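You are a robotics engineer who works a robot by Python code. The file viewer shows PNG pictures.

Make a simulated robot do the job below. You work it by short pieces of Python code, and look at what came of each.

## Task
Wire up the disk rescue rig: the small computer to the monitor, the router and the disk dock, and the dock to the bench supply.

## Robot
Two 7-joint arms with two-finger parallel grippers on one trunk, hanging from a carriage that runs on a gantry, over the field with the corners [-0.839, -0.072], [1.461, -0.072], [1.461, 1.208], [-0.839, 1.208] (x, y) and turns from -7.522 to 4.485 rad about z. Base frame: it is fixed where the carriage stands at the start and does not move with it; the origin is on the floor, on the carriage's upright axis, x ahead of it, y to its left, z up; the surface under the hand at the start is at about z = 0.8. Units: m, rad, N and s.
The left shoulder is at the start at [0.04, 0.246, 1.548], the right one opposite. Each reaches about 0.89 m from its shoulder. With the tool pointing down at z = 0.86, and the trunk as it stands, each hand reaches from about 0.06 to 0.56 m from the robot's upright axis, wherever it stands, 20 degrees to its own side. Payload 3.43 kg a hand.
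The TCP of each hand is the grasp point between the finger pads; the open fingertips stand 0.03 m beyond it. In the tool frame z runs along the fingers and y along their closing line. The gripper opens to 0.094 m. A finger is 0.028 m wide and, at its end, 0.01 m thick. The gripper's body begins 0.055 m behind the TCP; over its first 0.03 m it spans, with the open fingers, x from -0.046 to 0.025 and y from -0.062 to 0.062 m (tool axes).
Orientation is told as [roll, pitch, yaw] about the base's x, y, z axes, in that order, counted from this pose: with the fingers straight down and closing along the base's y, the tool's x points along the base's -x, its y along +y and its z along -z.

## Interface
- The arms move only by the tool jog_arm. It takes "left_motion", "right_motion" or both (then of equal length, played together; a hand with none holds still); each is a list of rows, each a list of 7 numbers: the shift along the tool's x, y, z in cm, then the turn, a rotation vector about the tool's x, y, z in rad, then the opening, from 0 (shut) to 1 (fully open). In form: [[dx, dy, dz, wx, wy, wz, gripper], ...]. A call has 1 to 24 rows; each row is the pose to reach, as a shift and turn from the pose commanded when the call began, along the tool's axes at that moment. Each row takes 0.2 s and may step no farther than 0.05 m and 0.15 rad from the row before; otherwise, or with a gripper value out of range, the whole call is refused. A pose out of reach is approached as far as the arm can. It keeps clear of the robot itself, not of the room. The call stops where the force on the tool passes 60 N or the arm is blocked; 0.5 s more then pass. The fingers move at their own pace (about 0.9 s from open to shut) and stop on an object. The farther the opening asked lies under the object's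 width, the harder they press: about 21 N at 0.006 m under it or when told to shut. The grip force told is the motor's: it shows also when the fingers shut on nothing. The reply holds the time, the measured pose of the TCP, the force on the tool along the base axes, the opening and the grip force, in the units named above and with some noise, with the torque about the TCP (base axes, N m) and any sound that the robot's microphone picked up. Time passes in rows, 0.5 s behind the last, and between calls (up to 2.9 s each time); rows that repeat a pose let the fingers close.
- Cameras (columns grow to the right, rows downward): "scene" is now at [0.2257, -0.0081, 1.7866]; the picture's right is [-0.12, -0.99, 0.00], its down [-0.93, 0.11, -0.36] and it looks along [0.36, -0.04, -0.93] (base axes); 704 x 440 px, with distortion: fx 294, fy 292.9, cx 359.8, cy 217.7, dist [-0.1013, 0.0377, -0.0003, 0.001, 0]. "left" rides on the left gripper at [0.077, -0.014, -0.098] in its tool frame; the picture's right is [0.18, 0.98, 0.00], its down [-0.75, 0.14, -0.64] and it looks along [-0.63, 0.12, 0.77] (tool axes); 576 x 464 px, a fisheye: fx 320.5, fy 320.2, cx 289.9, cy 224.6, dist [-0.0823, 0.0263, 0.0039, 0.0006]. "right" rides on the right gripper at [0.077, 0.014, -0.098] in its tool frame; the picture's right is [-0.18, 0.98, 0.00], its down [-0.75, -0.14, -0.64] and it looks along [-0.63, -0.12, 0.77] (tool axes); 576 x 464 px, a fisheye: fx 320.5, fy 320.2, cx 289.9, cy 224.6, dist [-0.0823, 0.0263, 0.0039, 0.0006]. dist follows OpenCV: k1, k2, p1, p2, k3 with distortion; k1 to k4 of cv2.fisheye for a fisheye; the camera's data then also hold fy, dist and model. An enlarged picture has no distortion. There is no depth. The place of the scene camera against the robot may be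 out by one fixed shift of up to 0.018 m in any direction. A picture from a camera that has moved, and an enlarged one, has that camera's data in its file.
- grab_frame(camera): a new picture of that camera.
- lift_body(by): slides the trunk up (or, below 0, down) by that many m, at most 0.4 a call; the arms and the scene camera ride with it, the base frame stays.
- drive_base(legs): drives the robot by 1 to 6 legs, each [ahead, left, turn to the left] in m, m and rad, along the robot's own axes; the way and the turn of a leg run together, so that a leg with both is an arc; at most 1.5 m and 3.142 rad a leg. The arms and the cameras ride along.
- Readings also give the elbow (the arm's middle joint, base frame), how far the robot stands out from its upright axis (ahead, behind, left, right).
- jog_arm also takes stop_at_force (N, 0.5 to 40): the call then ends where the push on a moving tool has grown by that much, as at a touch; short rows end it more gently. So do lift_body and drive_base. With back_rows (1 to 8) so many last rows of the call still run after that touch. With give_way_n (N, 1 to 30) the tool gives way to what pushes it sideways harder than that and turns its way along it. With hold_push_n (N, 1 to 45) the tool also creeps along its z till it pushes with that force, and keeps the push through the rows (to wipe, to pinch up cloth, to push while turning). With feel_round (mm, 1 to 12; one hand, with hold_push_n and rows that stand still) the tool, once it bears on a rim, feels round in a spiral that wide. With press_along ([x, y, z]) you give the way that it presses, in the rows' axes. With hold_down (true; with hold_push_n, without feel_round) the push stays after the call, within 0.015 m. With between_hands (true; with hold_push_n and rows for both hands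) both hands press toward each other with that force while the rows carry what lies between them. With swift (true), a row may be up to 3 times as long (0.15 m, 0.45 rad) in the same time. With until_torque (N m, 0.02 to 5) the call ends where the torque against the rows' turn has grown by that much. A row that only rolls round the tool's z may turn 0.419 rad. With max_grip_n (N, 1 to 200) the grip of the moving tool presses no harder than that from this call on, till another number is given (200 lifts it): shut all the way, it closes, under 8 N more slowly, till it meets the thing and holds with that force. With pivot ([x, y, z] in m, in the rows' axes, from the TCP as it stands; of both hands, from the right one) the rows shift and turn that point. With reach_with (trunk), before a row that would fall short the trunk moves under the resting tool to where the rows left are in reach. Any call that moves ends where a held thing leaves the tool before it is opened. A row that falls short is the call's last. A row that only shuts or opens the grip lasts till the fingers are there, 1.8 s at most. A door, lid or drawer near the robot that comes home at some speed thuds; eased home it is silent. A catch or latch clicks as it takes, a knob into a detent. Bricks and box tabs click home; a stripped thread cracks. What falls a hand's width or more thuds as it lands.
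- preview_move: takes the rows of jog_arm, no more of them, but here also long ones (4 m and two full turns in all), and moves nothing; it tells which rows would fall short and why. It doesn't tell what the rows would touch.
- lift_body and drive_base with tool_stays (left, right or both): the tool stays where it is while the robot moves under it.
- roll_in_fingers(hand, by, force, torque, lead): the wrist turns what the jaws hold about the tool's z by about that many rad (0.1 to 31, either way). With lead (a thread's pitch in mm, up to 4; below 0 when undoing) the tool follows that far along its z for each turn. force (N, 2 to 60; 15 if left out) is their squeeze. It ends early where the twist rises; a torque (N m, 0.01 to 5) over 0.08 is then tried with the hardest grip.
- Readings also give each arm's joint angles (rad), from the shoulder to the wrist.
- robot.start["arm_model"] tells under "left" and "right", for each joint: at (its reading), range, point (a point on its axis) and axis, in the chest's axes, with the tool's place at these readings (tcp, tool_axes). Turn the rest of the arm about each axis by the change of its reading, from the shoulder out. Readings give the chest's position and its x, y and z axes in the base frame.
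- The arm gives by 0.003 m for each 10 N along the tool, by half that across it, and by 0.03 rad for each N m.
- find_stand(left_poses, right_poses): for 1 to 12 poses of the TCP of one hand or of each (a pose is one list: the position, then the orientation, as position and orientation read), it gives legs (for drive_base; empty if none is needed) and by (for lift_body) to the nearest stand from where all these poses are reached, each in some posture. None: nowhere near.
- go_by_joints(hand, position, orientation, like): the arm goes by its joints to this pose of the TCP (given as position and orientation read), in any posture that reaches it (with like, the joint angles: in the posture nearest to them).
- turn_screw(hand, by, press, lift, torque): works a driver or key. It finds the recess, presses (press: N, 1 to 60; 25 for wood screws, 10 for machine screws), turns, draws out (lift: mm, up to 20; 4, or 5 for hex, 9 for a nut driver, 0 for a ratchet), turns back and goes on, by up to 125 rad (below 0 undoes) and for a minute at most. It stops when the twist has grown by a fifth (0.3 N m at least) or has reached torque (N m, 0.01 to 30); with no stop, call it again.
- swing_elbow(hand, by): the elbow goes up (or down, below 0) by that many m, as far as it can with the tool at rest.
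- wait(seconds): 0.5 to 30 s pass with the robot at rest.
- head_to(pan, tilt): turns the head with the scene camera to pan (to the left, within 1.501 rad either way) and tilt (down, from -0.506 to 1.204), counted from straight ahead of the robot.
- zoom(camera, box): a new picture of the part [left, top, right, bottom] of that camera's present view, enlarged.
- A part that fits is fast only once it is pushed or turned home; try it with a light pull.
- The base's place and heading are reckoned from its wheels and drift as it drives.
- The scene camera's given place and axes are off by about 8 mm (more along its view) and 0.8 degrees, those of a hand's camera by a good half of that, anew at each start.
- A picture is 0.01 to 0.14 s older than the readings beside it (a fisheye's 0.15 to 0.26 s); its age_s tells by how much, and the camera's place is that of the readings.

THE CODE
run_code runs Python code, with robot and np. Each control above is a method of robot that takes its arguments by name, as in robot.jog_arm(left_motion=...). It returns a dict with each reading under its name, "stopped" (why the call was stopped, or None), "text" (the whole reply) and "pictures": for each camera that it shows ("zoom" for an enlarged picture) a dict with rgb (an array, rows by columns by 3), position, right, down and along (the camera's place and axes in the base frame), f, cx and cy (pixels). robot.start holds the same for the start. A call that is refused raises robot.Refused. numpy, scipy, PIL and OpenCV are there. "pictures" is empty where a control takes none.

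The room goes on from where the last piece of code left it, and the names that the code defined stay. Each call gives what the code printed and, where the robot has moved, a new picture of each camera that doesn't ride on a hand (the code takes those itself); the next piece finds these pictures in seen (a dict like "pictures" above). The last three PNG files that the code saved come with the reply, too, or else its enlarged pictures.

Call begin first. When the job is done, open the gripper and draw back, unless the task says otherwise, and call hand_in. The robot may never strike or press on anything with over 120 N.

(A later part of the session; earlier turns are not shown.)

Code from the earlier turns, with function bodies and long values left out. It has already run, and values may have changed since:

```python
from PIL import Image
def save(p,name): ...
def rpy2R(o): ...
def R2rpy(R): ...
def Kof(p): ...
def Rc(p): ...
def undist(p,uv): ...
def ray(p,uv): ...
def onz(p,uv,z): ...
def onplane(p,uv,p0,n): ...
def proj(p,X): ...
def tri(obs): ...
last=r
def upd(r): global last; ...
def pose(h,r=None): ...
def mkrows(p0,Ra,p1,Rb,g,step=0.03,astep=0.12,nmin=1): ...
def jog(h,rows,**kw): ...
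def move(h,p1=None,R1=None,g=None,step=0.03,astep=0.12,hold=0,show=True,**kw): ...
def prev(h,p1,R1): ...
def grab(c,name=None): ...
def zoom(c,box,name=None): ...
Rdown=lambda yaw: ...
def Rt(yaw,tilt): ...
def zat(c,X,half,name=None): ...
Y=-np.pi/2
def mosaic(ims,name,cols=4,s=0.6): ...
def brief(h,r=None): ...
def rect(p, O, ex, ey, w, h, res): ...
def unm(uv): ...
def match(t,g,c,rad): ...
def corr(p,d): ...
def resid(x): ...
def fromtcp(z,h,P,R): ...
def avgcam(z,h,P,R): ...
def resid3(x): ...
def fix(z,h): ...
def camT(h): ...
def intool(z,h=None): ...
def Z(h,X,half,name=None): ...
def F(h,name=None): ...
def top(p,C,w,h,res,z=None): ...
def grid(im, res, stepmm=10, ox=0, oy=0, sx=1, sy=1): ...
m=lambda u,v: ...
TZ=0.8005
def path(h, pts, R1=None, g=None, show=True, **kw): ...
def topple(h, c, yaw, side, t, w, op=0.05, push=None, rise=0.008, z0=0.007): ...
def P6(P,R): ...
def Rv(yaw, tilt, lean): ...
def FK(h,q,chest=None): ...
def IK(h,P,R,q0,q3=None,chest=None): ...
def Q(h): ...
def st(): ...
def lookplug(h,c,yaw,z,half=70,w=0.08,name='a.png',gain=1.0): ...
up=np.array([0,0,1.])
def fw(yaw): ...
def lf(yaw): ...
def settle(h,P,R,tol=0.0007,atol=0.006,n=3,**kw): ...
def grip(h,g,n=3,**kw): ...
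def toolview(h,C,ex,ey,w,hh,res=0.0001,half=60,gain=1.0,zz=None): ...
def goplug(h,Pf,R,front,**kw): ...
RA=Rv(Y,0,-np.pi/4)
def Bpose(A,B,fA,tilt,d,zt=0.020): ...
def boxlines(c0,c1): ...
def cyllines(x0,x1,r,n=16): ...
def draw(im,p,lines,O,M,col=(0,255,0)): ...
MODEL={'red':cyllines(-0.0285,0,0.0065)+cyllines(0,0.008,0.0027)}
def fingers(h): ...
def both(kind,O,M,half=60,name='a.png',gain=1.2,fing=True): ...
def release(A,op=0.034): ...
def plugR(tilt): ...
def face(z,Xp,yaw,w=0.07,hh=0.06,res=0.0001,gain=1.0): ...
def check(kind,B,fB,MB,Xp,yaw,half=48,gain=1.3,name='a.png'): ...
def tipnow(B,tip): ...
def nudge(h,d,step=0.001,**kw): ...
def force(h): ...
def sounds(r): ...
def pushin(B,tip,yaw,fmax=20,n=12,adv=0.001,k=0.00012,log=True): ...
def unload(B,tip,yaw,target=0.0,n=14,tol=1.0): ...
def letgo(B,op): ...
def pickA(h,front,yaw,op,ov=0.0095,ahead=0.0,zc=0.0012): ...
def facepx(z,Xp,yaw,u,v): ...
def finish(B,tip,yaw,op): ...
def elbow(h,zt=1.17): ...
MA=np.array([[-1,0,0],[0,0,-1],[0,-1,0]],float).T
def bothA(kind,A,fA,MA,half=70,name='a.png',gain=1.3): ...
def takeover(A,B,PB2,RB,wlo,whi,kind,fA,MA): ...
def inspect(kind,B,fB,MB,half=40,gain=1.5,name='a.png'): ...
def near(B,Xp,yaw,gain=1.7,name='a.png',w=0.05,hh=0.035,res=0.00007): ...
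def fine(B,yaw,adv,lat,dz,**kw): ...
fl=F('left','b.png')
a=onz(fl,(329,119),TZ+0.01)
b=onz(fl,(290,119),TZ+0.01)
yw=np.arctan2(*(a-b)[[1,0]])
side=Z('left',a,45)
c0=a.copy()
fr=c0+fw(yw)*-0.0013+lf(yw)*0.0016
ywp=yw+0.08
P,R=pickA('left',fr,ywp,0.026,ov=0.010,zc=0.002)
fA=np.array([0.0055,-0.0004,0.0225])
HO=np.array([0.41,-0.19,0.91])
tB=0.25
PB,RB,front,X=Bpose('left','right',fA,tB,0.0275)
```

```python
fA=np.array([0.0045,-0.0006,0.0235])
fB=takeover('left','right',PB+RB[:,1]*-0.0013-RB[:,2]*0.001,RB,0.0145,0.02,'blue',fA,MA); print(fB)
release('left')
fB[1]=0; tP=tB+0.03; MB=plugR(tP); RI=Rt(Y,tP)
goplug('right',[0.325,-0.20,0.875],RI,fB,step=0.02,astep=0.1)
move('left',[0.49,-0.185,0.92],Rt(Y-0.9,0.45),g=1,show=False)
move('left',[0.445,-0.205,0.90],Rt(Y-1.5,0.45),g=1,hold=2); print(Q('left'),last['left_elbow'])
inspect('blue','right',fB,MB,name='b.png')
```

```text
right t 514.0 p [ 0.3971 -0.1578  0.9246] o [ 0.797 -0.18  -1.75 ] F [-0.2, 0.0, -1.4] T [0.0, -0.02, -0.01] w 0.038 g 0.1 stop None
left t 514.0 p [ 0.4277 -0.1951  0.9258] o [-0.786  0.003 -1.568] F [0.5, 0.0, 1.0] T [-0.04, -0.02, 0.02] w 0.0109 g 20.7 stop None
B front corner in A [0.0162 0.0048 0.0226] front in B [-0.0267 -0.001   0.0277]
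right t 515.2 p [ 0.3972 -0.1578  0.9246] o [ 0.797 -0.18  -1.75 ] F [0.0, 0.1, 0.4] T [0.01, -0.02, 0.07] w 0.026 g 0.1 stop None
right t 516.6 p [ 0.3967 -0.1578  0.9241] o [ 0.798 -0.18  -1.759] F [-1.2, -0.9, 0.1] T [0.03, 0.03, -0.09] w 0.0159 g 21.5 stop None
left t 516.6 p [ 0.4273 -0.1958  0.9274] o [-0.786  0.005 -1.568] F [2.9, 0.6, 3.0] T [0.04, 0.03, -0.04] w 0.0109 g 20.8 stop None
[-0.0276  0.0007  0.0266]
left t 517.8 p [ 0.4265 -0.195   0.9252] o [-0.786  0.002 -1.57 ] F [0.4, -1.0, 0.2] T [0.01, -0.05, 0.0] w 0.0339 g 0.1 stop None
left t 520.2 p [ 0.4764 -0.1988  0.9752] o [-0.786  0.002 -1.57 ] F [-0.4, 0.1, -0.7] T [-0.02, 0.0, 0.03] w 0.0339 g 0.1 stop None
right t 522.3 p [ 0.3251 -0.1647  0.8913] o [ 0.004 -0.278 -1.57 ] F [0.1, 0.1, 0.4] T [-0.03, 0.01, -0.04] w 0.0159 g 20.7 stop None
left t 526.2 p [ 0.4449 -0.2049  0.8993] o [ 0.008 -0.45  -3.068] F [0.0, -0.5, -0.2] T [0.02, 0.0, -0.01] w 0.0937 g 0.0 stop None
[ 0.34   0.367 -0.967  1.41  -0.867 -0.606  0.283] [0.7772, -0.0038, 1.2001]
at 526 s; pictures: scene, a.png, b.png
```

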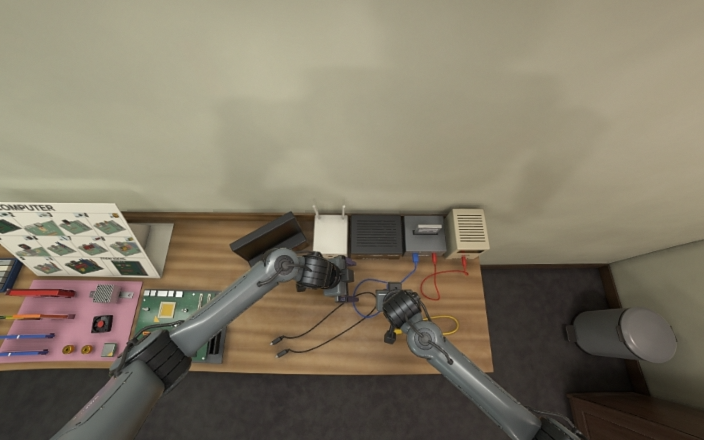

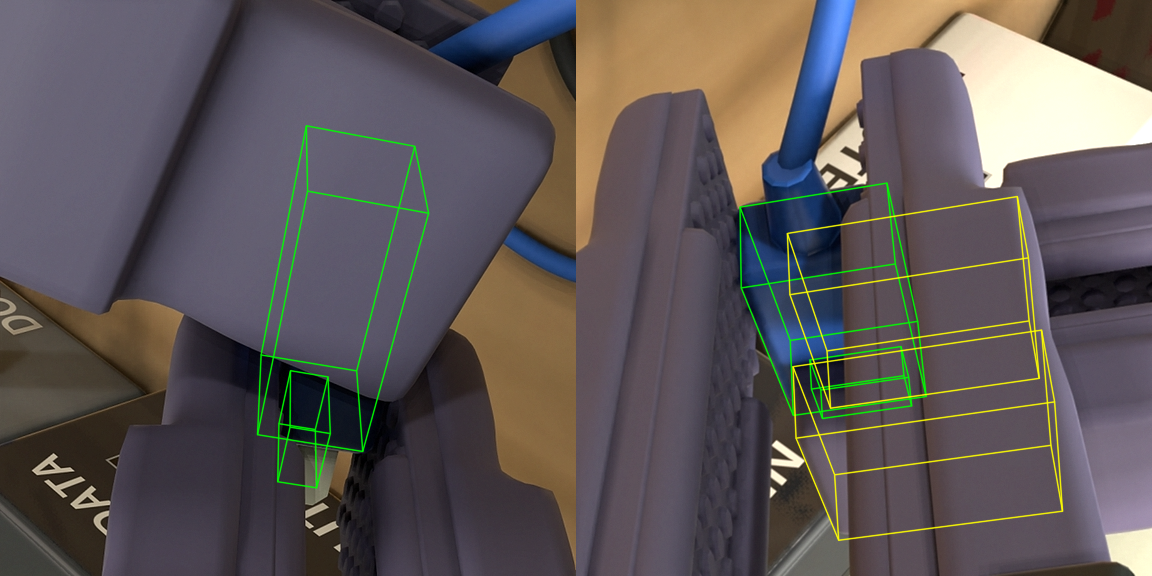

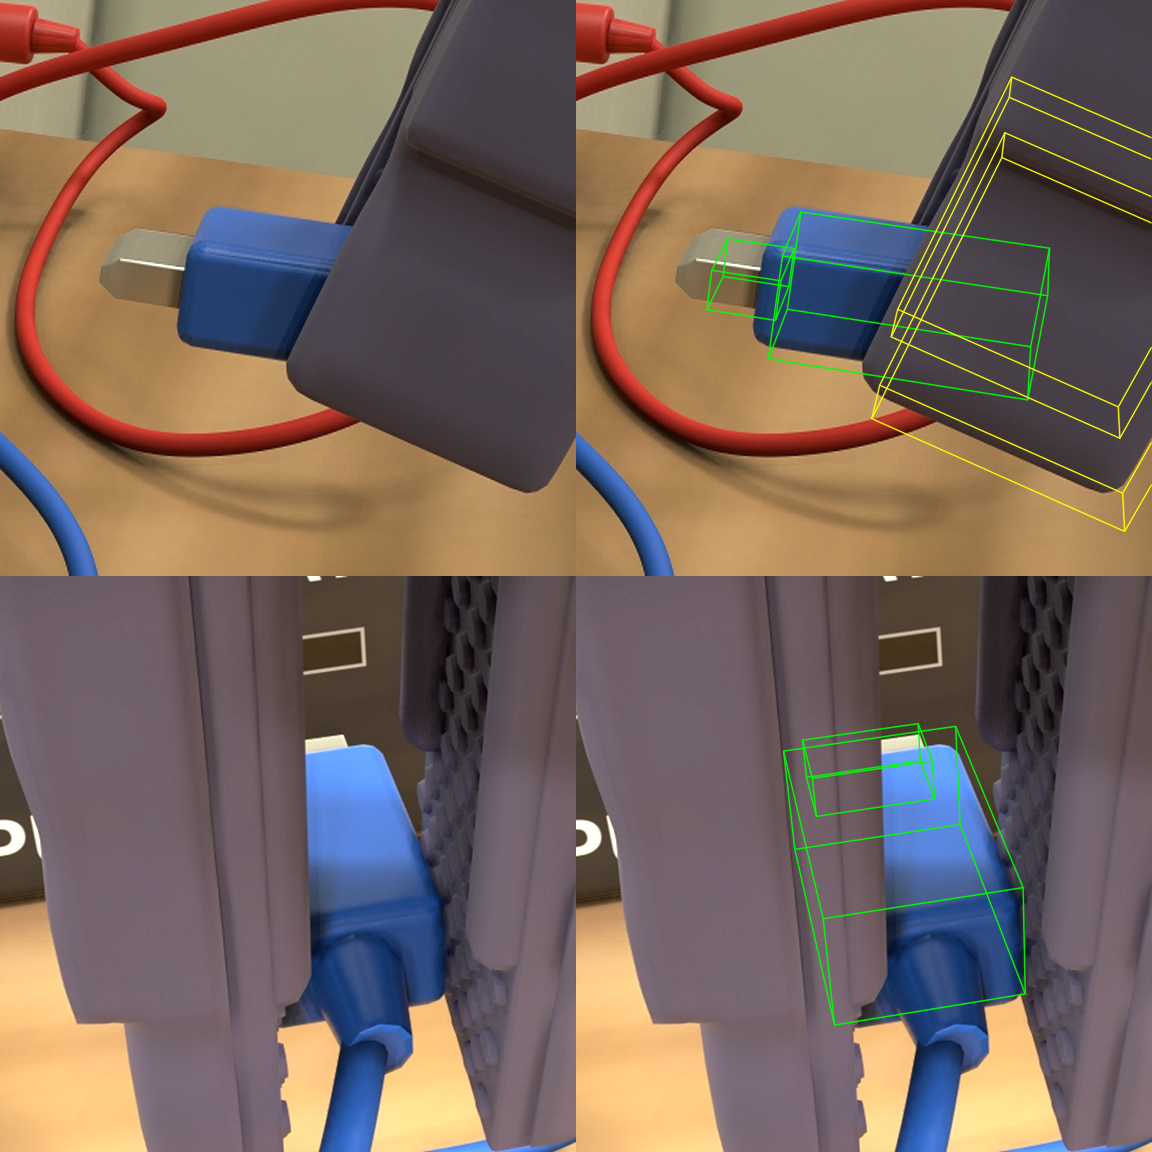

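```python
tipB=fB+MB[:,0]*0.009
XP=np.array([0.3095,-0.2905,0.8405])
move('left',XP+[0.165,0.095,0.05],Rt(Y-1.0,0.5),hold=1,step=0.015); print(Q('left'),last['left_elbow'])
goplug('right',XP+[0.0,0.025,0.003],RI,tipB,step=0.01,stop_at_force=4)
goplug('right',XP+[0,0.007,0.001],RI,tipB,step=0.004,stop_at_force=3,hold=2); print(tipnow('right',tipB))
near('right',XP,Y,w=0.06,hh=0.04,gain=2.2)
```

```text
left t 527.8 p [ 0.4743 -0.1957  0.8884] o [-0.003 -0.502 -2.573] F [0.1, 0.2, -1.0] T [0.0, 0.02, 0.01] w 0.0937 g 0.1 stop None
[ 0.115  0.454 -0.897  1.576 -0.487 -0.684  0.429] [0.8032, 0.0654, 1.1899]
right t 530.8 p [ 0.31   -0.2225  0.8605] o [-0.006 -0.277 -1.566] F [0.2, 0.8, -0.1] T [-0.02, 0.0, 0.03] w 0.0159 g 20.7 stop None
right t 532.4 p [ 0.309  -0.2417  0.8605] o [ 0.005 -0.278 -1.569] F [0.1, -0.5, -0.2] T [0.05, 0.01, 0.0] w 0.0159 g 21.4 stop None
[ 0.3092 -0.2845  0.8424]
left per mm advance: lateral 1.49 up 0.56 dist 0.167
right per mm advance: lateral 0.11 up 0.60 dist 0.150
at 532 s; pictures: scene, a.png
```

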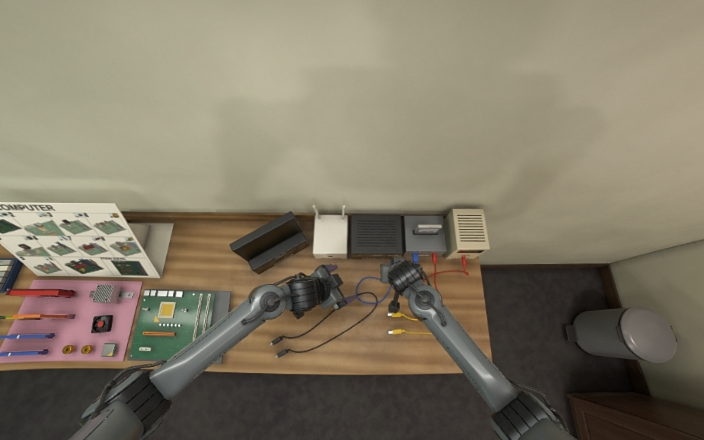

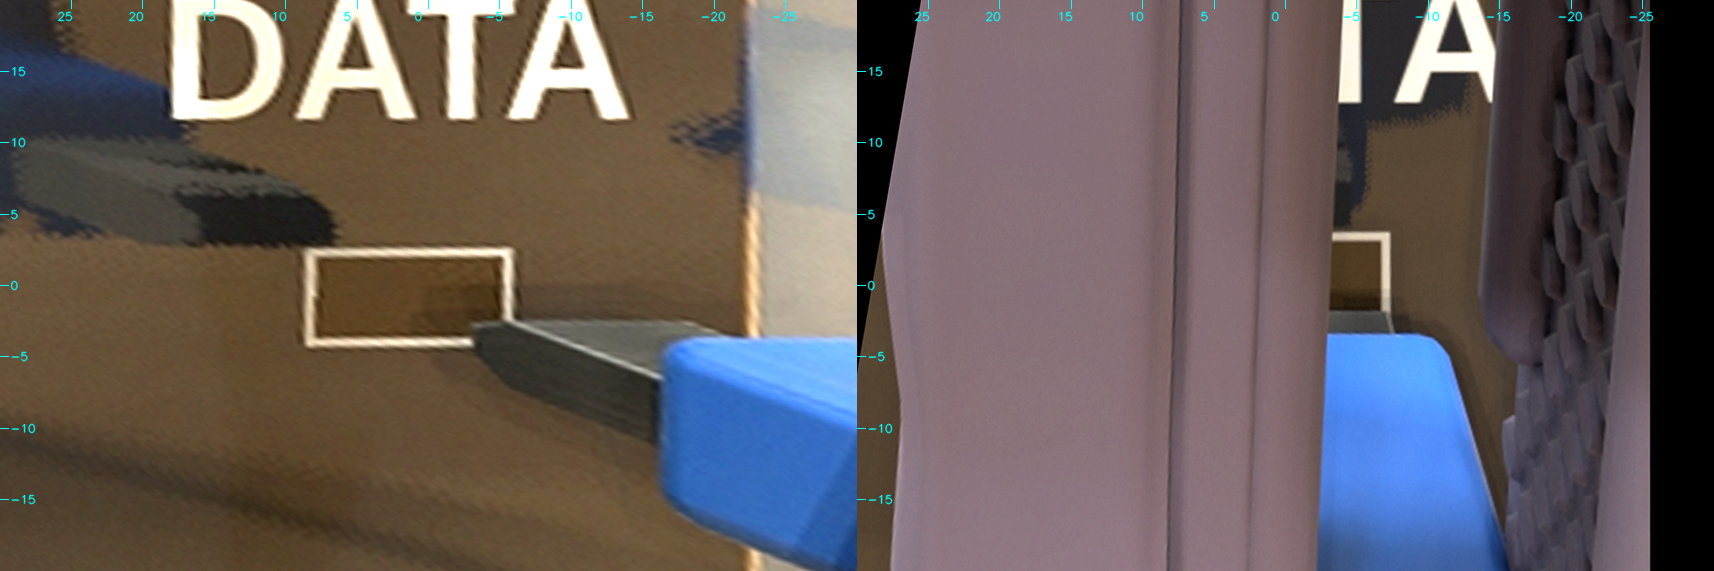

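```python
fine('right',Y,5.0,-0.4,-0.9,stop_at_force=3)
near('right',XP,Y,gain=2.0)
```

```text
right t 534.2 p [ 0.3098 -0.2465  0.8587] o [ 0.005 -0.278 -1.569] F [0.7, -0.3, 0.5] T [-0.05, 0.02, 0.0] w 0.0159 g 20.8 stop None
left per mm advance: lateral 1.49 up 0.56 dist 0.167
right per mm advance: lateral 0.11 up 0.61 dist 0.146
at 534 s; pictures: scene, a.png
```

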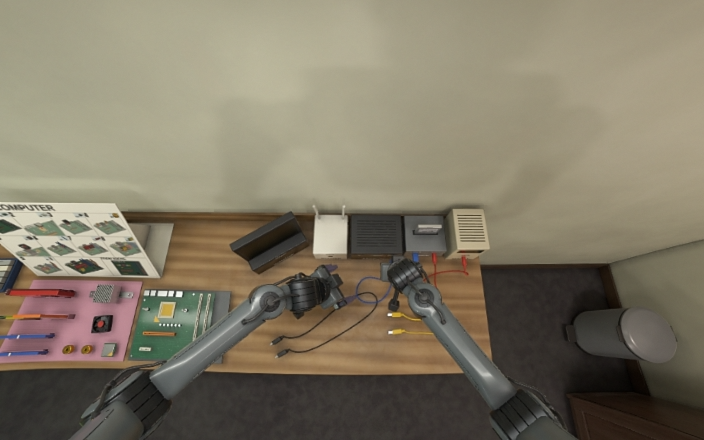

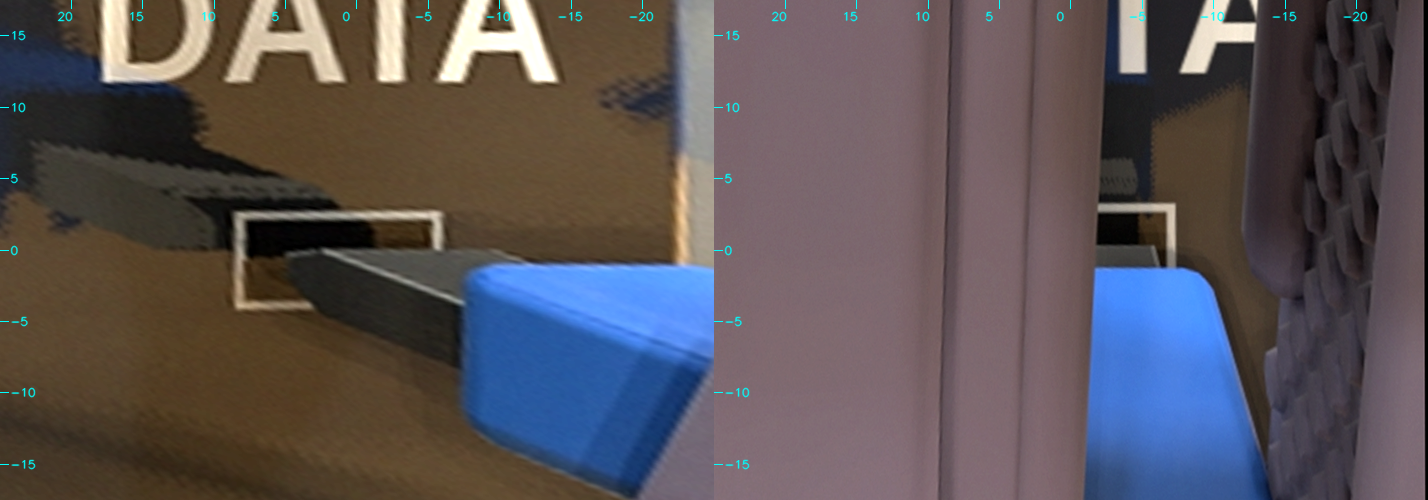

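```python
fine('right',Y,1.0,-0.8,-0.5,stop_at_force=3)
fine('right',Y,4.5,0,0,stop_at_force=4); print(force('right'),tipnow('right',tipB))
near('right',XP,Y,gain=2.0)
```

```text
right t 535.5 p [ 0.3084 -0.2489  0.8596] o [ 0.005 -0.278 -1.569] F [0.3, 0.1, 0.0] T [-0.03, -0.02, 0.0] w 0.0159 g 21.6 stop stopped in row 4 (right hand): the force on the tool changed by as much as was asked; the commanded pose now lies on the row's line, as far along as the tool got
   >> stopped in row 4 (right hand): the force on the tool changed by as much as was asked; the commanded pose now lies on the row's line, as far along as the tool got
right t 537.4 p [ 0.3087 -0.2504  0.8595] o [ 0.005 -0.277 -1.569] F [-0.5, 2.8, 0.7] T [0.01, 0.03, -0.01] w 0.0159 g 20.7 stop stopped in row 7 (right hand): the force on the tool changed by as much as was asked; the commanded pose now lies on the row's line, as far along as the tool got
   >> stopped in row 7 (right hand): the force on the tool changed by as much as was asked; the commanded pose now lies on the row's line, as far along as the tool got
(array([-0.9,  1.6,  0.2]), array([ 0.01, -0.03,  0.  ])) [ 0.3089 -0.2932  0.8414]
left per mm advance: lateral 1.48 up 0.55 dist 0.168
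right per mm advance: lateral 0.11 up 0.63 dist 0.141
at 538 s; pictures: scene, a.png
```

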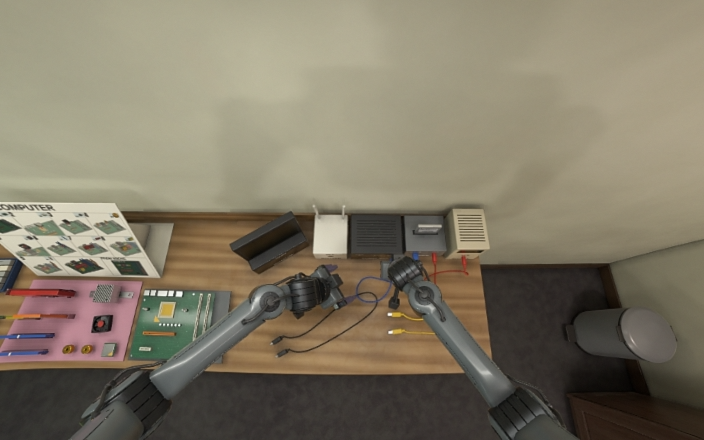

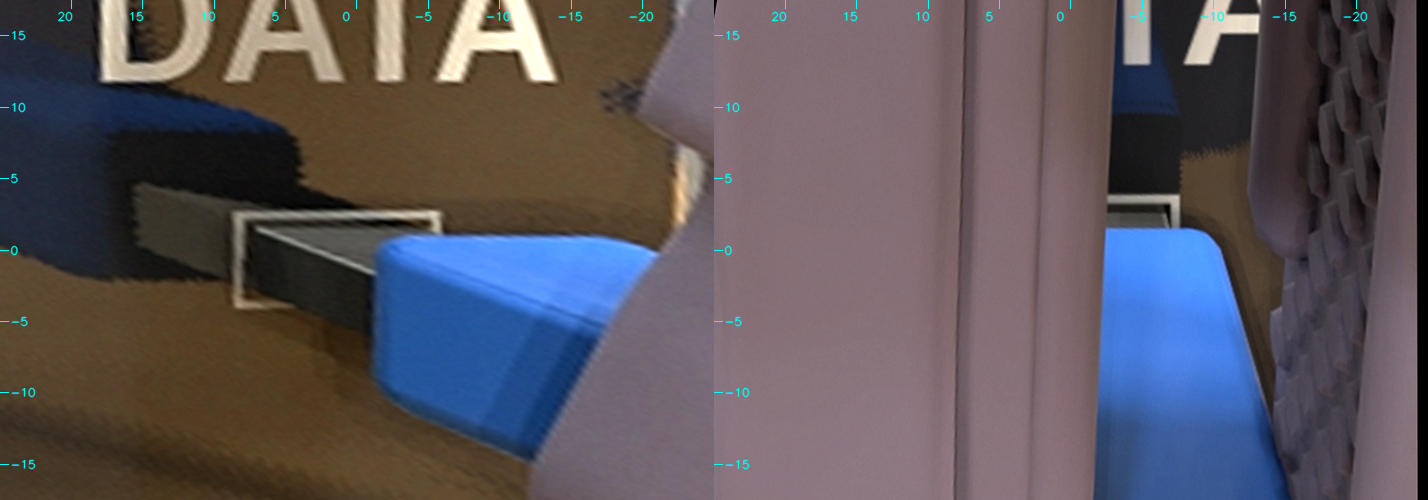

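```python
pushin('right',tipB,Y,fmax=17,n=22,adv=0.0013,k=0.00015)
near('right',XP,Y,gain=1.7)
```

```text
0 push 4.9 side -0.4 up 1.4 T [ 0.03 -0.01 -0.03] tip [ 0.3089 -0.2932  0.8415] w 0.0159 []
1 push 6.3 side -0.5 up 1.8 T [0.04 0.01 0.  ] tip [ 0.3089 -0.2933  0.8414] w 0.0159 []
2 push 7.1 side 0.4 up 2.4 T [ 0.04  0.01 -0.03] tip [ 0.3092 -0.2932  0.8409] w 0.0159 []
3 push 7.9 side -0.7 up 2.1 T [ 0.11  0.03 -0.04] tip [ 0.3092 -0.2937  0.8409] w 0.0159 []
4 push 8.6 side 0.0 up 1.5 T [ 0.12  0.02 -0.01] tip [ 0.309  -0.2949  0.8418] w 0.0159 []
5 push 9.5 side -0.3 up 2.5 T [ 0.08  0.   -0.04] tip [ 0.3092 -0.2953  0.8418] w 0.0159 []
6 push 11.0 side 0.1 up 1.2 T [0.19 0.01 0.  ] tip [ 0.3085 -0.2935  0.8409] w 0.0159 []
7 push 12.6 side -0.2 up 2.1 T [ 0.15  0.01 -0.02] tip [ 0.3085 -0.2939  0.8408] w 0.0159 []
8 push 9.6 side -0.5 up -0.7 T [0.18 0.02 0.02] tip [ 0.3088 -0.3008  0.8409] w 0.0159 ['heard: snap']
9 push 10.1 side 0.8 up 0.8 T [0.2  0.01 0.02] tip [ 0.3088 -0.301   0.841 ] w 0.0159 []
10 push 13.4 side 0.6 up 2.0 T [ 0.23  0.02 -0.05] tip [ 0.3088 -0.301   0.8409] w 0.0159 []
11 push 13.7 side -0.7 up -0.5 T [ 0.27  0.   -0.04] tip [ 0.309  -0.3002  0.8395] w 0.0159 []
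12 push 16.9 side -0.4 up 4.2 T [ 0.22  0.01 -0.03] tip [ 0.309  -0.3002  0.8395] w 0.0159 []
13 push 17.1 side 0.0 up 2.0 T [0.26 0.03 0.  ] tip [ 0.309  -0.3003  0.8395] w 0.0159 []
left per mm advance: lateral 1.46 up 0.55 dist 0.170
right per mm advance: lateral 0.11 up 0.68 dist 0.132
at 558 s; pictures: scene, a.png
```

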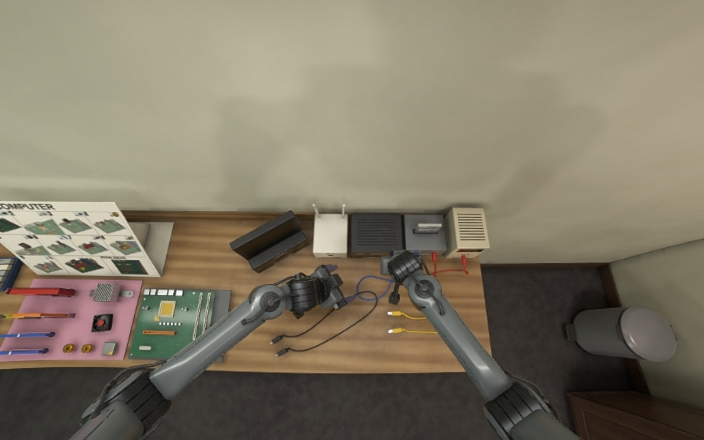

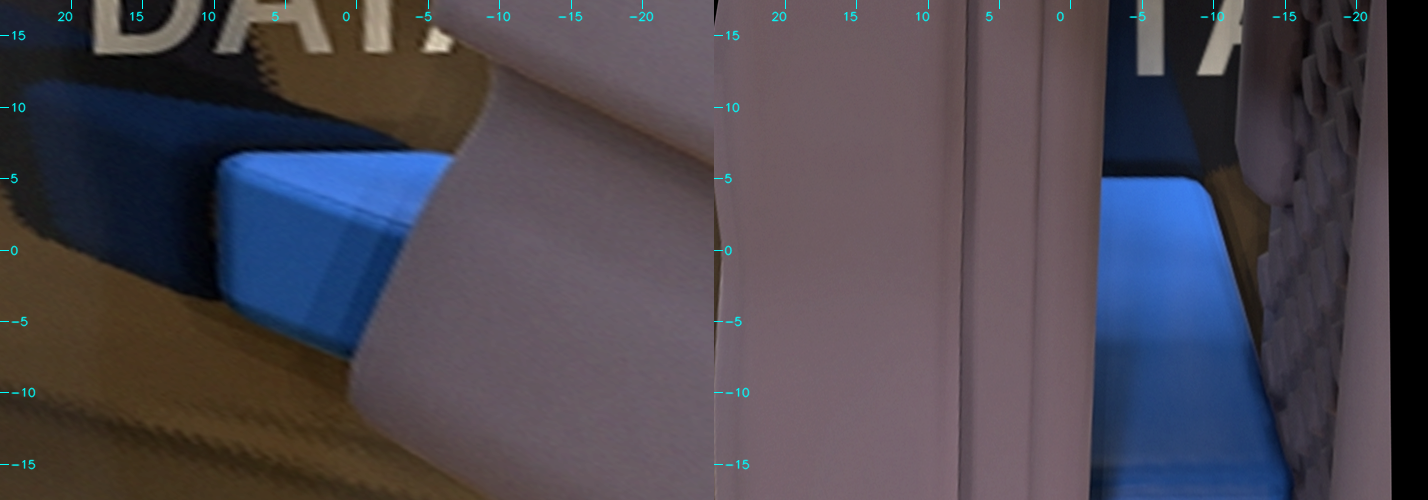

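```python
finish('right',tipB,Y,0.031)
move('right',[0.15,-0.17,0.97],Rt(Y,0.3),show=False)
z=Z('left',XP+[0,0.02,0],70,'c.png')
move('left',[0.54,-0.16,0.94],Rt(Y-0.3,0.3),show=False); elbow('left',1.19)
move('left',[0.64,-0.07,0.92],Rt(-0.8,0.0),show=False); print(Q('left'),last['left_elbow'])
yw=0.5; c0=np.array([0.670,-0.0335,0])
move('left',c0+fw(yw)*0.006+up*0.895,Rt(yw,0),g=0.42,hold=2); print(Q('left'),last['left_elbow'])
zz=lookplug('left',c0,yw,TZ+0.019,gain=1.8); zoom('scene',[260,240,500,380],'b.png');
```

```text
push 11.6 side -0.6 up 0.5 tip [ 0.309  -0.3003  0.8397] []
 push 6.3 side 0.9 up -0.7 tip [ 0.309  -0.3003  0.8396] []
 push 3.3 side 0.0 up -0.3 tip [ 0.3089 -0.3002  0.8396] []
 push 1.9 side 0.2 up -2.0 tip [ 0.3091 -0.3003  0.8397] []
 push 2.3 side 0.5 up -2.1 tip [ 0.309  -0.3003  0.8398] []
 push 1.3 side -1.0 up -0.3 tip [ 0.309  -0.3002  0.8399] []
 push -1.3 side 0.5 up -3.1 tip [ 0.3092 -0.3001  0.8399] []
 push -1.2 side 0.1 up -0.2 tip [ 0.3094 -0.3001  0.8399] []
 push -3.4 side -0.6 up -0.6 tip [ 0.3094 -0.3001  0.8399] []
 push 2.4 side -0.5 up -4.0 tip [ 0.3091 -0.3003  0.8403] []
 push 4.2 side -1.0 up -2.8 tip [ 0.3091 -0.3003  0.8401] []
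 push 4.2 side -1.5 up -2.1 tip [ 0.3091 -0.3003  0.8401] []
 push 5.5 side -1.2 up 0.1 tip [ 0.3091 -0.3003  0.84  ] []
 push 3.3 side -1.6 up -1.1 tip [ 0.309  -0.3002  0.8401] []
 push 1.9 side 2.1 up -0.7 tip [ 0.309  -0.3002  0.8401] []
 push 0.7 side 1.4 up 0.2 tip [ 0.309  -0.3002  0.8401] []
right t 582.0 p [ 0.3078 -0.2579  0.8613] o [ 0.007 -0.279 -1.568] F [-0.2, -0.6, -0.1] T [0.0, -0.01, 0.01] w 0.0311 g 0.1 stop None
right t 584.6 p [ 0.3089 -0.2402  0.9275] o [ 0.006 -0.277 -1.567] F [0.8, 0.1, 0.4] T [-0.02, 0.0, 0.01] w 0.0311 g 0.0 stop None
[-0.126  0.476 -0.724  1.897 -0.304 -1.199  0.827] [0.8128, 0.1413, 1.1919]
[-0.56   0.113 -0.134  1.976 -0.175 -1.401  1.105] [0.7091, 0.272, 1.2003]
left t 593.1 p [ 0.6745 -0.0309  0.8933] o [0.002 0.001 0.493] F [-0.3, -0.2, 0.0] T [0.04, -0.02, 0.0] w 0.0391 g 0.1 stop None
[-0.66  -0.122  0.005  1.95   0.311 -1.272  1.67 ] [0.6317, 0.3025, 1.214]
at 593 s; pictures: scene, c.png, a.png, b.png
```

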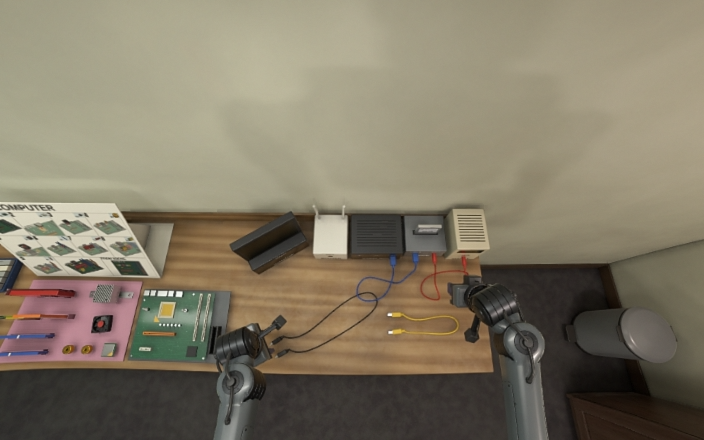

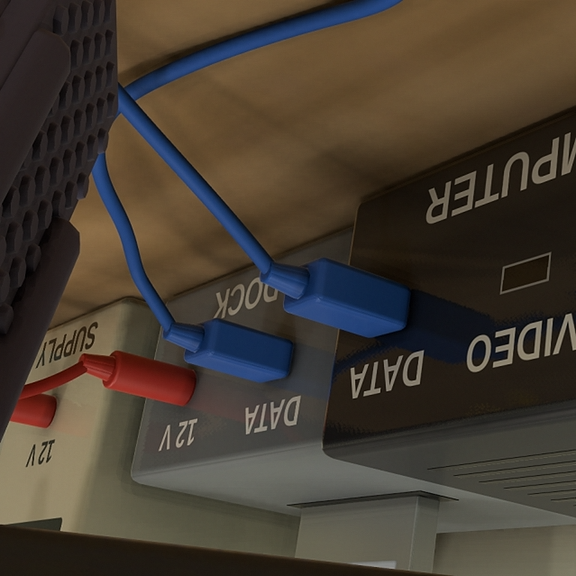

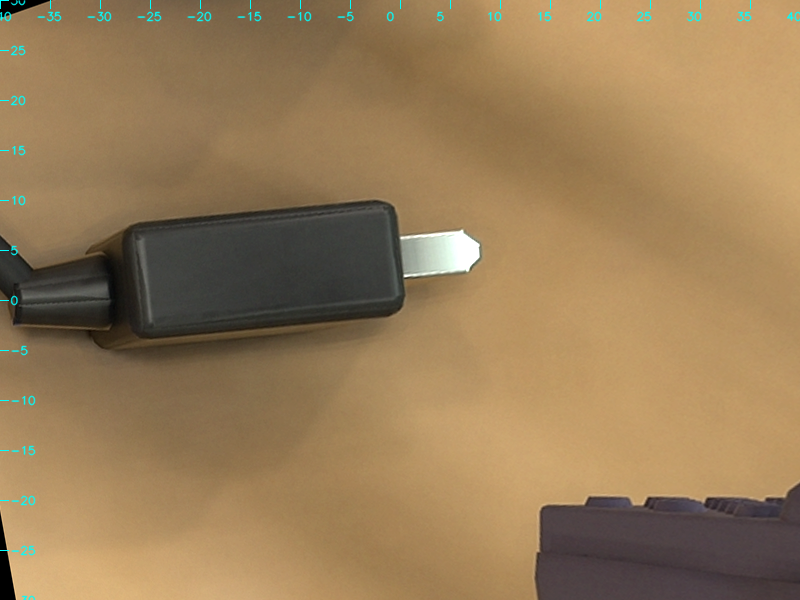

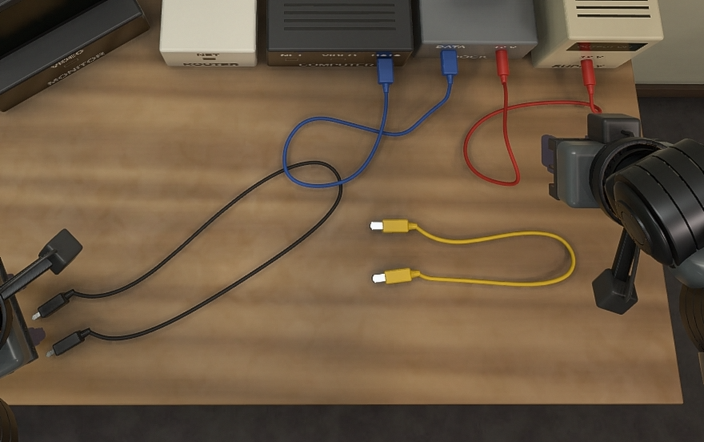

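```python
fr=c0+fw(yw)*0.0001+lf(yw)*0.0043; ywp=yw+0.087
P,R=pickA('left',fr,ywp,0.026,ov=0.010,zc=0.003); print(Q('left'))
Image.fromarray(toolview('left',[0.015,0,0.0135],[-1,0,0],[0,-1,0],0.07,0.04,half=70,gain=1.8)).save('a.png')
```

```text
left t 597.5 p [ 0.6719 -0.0272  0.8339] o [-0.002 -0.005  0.594] F [0.1, -0.2, -1.2] T [-0.01, 0.0, 0.02] w 0.0261 g 0.1 stop None
[-0.59  -0.155  0.063  1.73   0.23  -1.119  1.803]
at 597 s; pictures: scene, a.png
```

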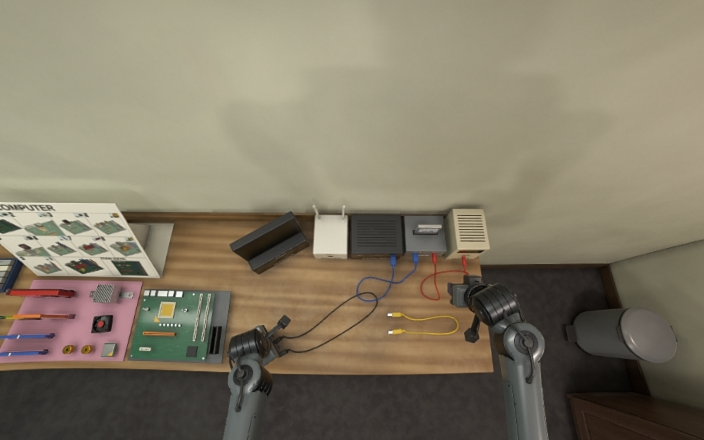

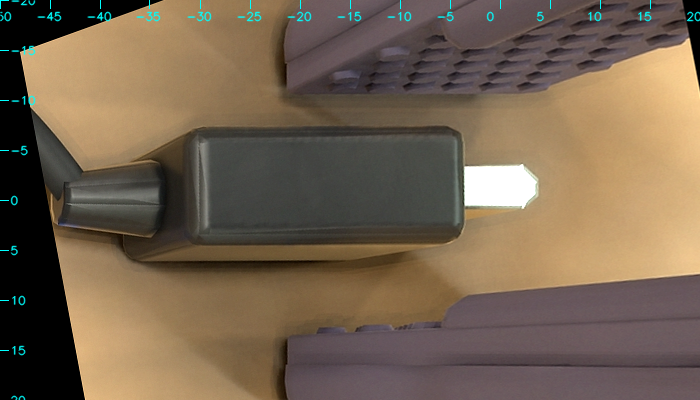

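```python
fine('left',ywp,1.3,1.2,0)
grip('left',0,4)
move('left',pose('left')[0]+up*0.04,R,step=0.01)
fA=np.array([0.005,-0.0004,0.0228])
goplug('left',[0.71,-0.10,0.94],Rt(0.3,0),fA,step=0.02,astep=0.08)
zoom('scene',[230,240,470,380],'c.png')
goplug('left',[0.64,-0.16,0.94],Rt(-0.6,0),fA,step=0.02,astep=0.08)
goplug('left',[0.52,-0.18,0.93],Rt(-1.4,0),fA,step=0.02,astep=0.08); print(Q('left'),last['left_elbow'])
Image.fromarray(toolview('left',[0.015,0,0.0135],[-1,0,0],[0,-1,0],0.07,0.04,half=70,gain=1.8)).save('b.png')
HO=np.array([0.43,-0.19,0.91])
goplug('left',HO,RA,fA,step=0.02,astep=0.08); print(Q('left'),last['left_elbow'])
MODEL['black']=boxlines((-0.0275,-0.0095,-0.0058),(0,0.0095,0.0058))+boxlines((0,-0.007,-0.00225),(0.0075,0.007,0.00225))
PB,RB,front,X=Bpose('left','right',fA,tB,0.028)
move('right',PB-RB[:,2]*0.10,RB,g=0.040/0.094)
move('right',PB-RB[:,2]*0.03,RB,step=0.012,hold=1); print(Q('right'),last['right_elbow'])
zs=bothA('black','left',fA,MA,gain=1.7)
```

```text
left t 598.3 p [ 0.6722 -0.0266  0.8325] o [-0.002 -0.005  0.594] F [0.0, 0.7, 0.6] T [-0.01, -0.01, 0.02] w 0.0261 g 0.0 stop None
left t 599.7 p [ 0.6722 -0.0266  0.8326] o [-0.002 -0.005  0.594] F [-0.2, 0.6, -0.6] T [-0.01, -0.01, -0.01] w 0.0111 g 20.8 stop None
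left t 601.2 p [ 0.6722 -0.0258  0.8729] o [0.004 0.005 0.584] F [-0.6, 0.0, -0.3] T [-0.04, -0.01, 0.02] w 0.0111 g 21.0 stop None
left t 603.0 p [ 0.7125 -0.0975  0.963 ] o [-0.003  0.     0.302] F [0.3, 0.7, -1.1] T [-0.01, -0.03, -0.01] w 0.0111 g 21.1 stop None
left t 605.9 p [ 0.6444 -0.1625  0.9618] o [ 0.002 -0.002 -0.606] F [-0.1, 0.0, 0.9] T [-0.01, 0.03, -0.01] w 0.0111 g 20.7 stop None
left t 608.4 p [ 0.5228 -0.1857  0.9532] o [ 0.005 -0.003 -1.401] F [0.7, 0.0, 0.9] T [-0.01, -0.02, -0.02] w 0.0111 g 20.4 stop None
[-0.133  0.047 -0.391  1.747 -0.356 -1.609  0.906] [0.6793, 0.1346, 1.1615]
left t 612.0 p [ 0.4454 -0.1956  0.9245] o [-0.79   0.002 -1.562] F [0.1, -0.4, -0.3] T [-0.01, -0.03, -0.02] w 0.0111 g 20.6 stop None
[-0.007 -0.005 -0.072  1.337 -1.274 -0.744  1.243] [0.6719, 0.09, 1.1621]
right t 615.1 p [ 0.3461 -0.1337  0.9923] o [ 0.8   -0.173 -1.743] F [-0.5, 0.5, 0.5] T [0.01, -0.02, -0.05] w 0.0401 g 0.1 stop None
right t 616.9 p [ 0.3952 -0.1498  0.9421] o [ 0.793 -0.177 -1.736] F [0.4, 0.5, -0.3] T [0.0, -0.02, 0.0] w 0.0401 g 0.0 stop None
[-0.297  0.258 -0.302  1.74  -0.831 -0.522  1.267] [0.104, 0.1797, 1.1775]
at 617 s; pictures: scene, c.png, b.png, a.png
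```

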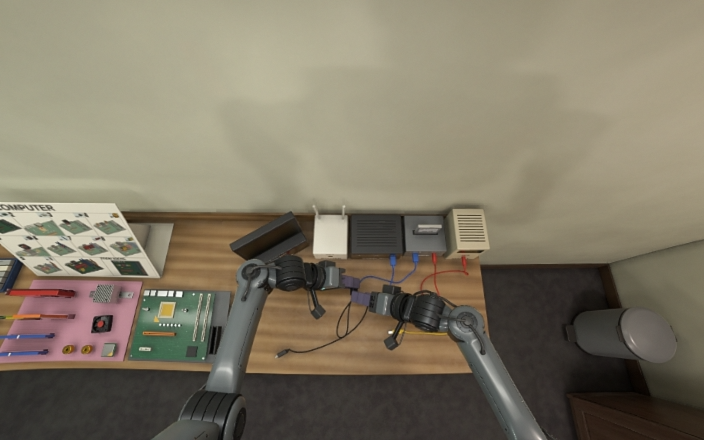

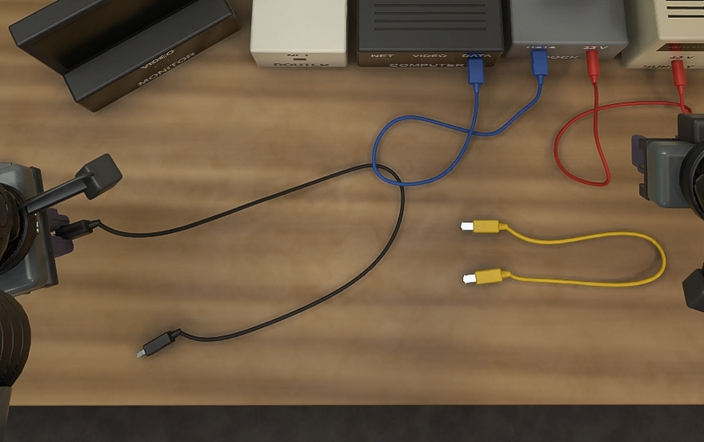

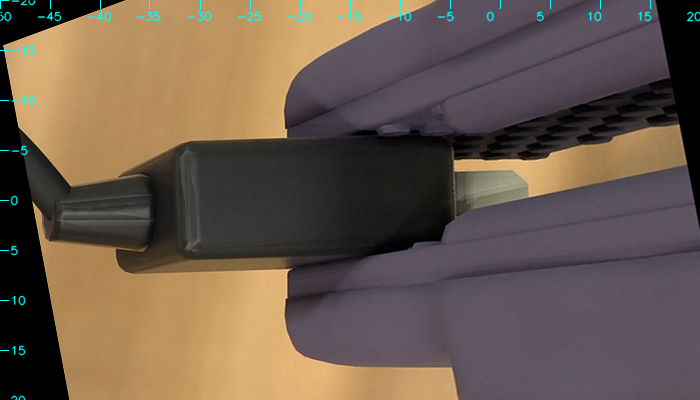

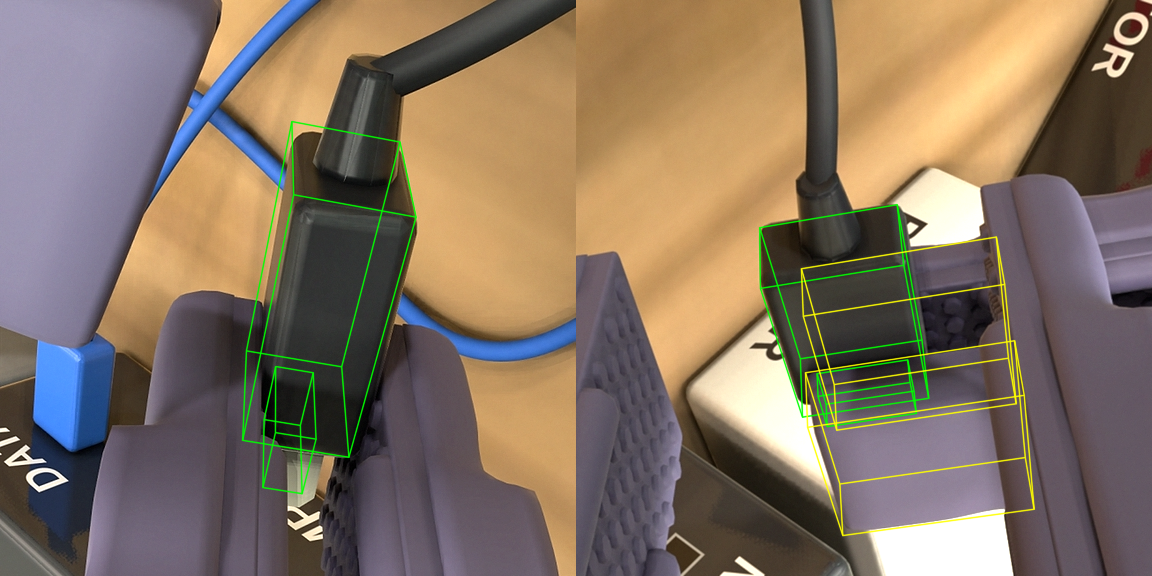

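```python
fB=takeover('left','right',PB+RB[:,1]*0.0003,RB,0.0165,0.022,'black',fA,MA); print(fB)
release('left')
fB[1]=0; tP=tB+0.03; MB=plugR(tP); RI=Rt(Y,tP)
goplug('right',[0.361,-0.205,0.875],RI,fB,step=0.02,astep=0.1)
move('left',[0.51,-0.17,0.92],Rt(Y-0.9,0.45),g=1,show=False)
move('left',[0.48,-0.19,0.905],Rt(Y-1.35,0.45),g=1,hold=2); print(Q('left'),last['left_elbow'])
inspect('black','right',fB,MB,name='b.png',gain=1.8)
```

```text
right t 621.1 p [ 0.4133 -0.1568  0.9218] o [ 0.794 -0.175 -1.737] F [0.2, 0.3, 0.2] T [0.04, 0.04, -0.04] w 0.0401 g 0.0 stop None
left t 621.1 p [ 0.4456 -0.1956  0.9244] o [-0.79   0.    -1.569] F [0.3, 0.4, 0.0] T [0.02, -0.01, 0.04] w 0.0111 g 20.8 stop None
B front corner in A [0.0181 0.0049 0.0247] front in B [-0.028   0.0018  0.028 ]
right t 622.3 p [ 0.4133 -0.1566  0.9218] o [ 0.793 -0.176 -1.744] F [0.0, -0.6, 0.3] T [-0.02, 0.03, 0.01] w 0.0278 g 0.0 stop None
right t 623.9 p [ 0.4152 -0.1562  0.9225] o [ 0.8   -0.174 -1.744] F [2.0, 0.5, 2.6] T [-0.12, -0.03, -0.02] w 0.0189 g 20.2 stop None
left t 623.9 p [ 0.4459 -0.1944  0.9246] o [-0.786  0.004 -1.566] F [-2.9, -0.4, -3.3] T [0.05, -0.09, 0.08] w 0.0111 g 21.2 stop None
[-0.0274  0.0003  0.0272]
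left t 625.1 p [ 0.4453 -0.1953  0.9242] o [-0.786  0.004 -1.566] F [0.3, 0.5, 0.2] T [0.03, -0.01, 0.01] w 0.0339 g 0.1 stop None
left t 627.4 p [ 0.4961 -0.1982  0.975 ] o [-0.786  0.004 -1.566] F [0.2, -0.6, 0.4] T [-0.02, 0.02, 0.03] w 0.0339 g 0.0 stop None
right t 629.5 p [ 0.3613 -0.1718  0.8929] o [-0.001 -0.28  -1.567] F [-0.8, 0.2, -0.1] T [0.01, -0.01, 0.04] w 0.0189 g 20.6 stop None
left t 633.4 p [ 0.48   -0.1901  0.9048] o [ 0.002 -0.444 -2.925] F [0.1, 0.2, 0.9] T [0.0, 0.0, -0.01] w 0.0938 g 0.1 stop None
[ 0.18   0.429 -0.81   1.55  -0.846 -0.689  0.302] [0.798, 0.0431, 1.1943]
at 633 s; pictures: scene, a.png, b.png
```

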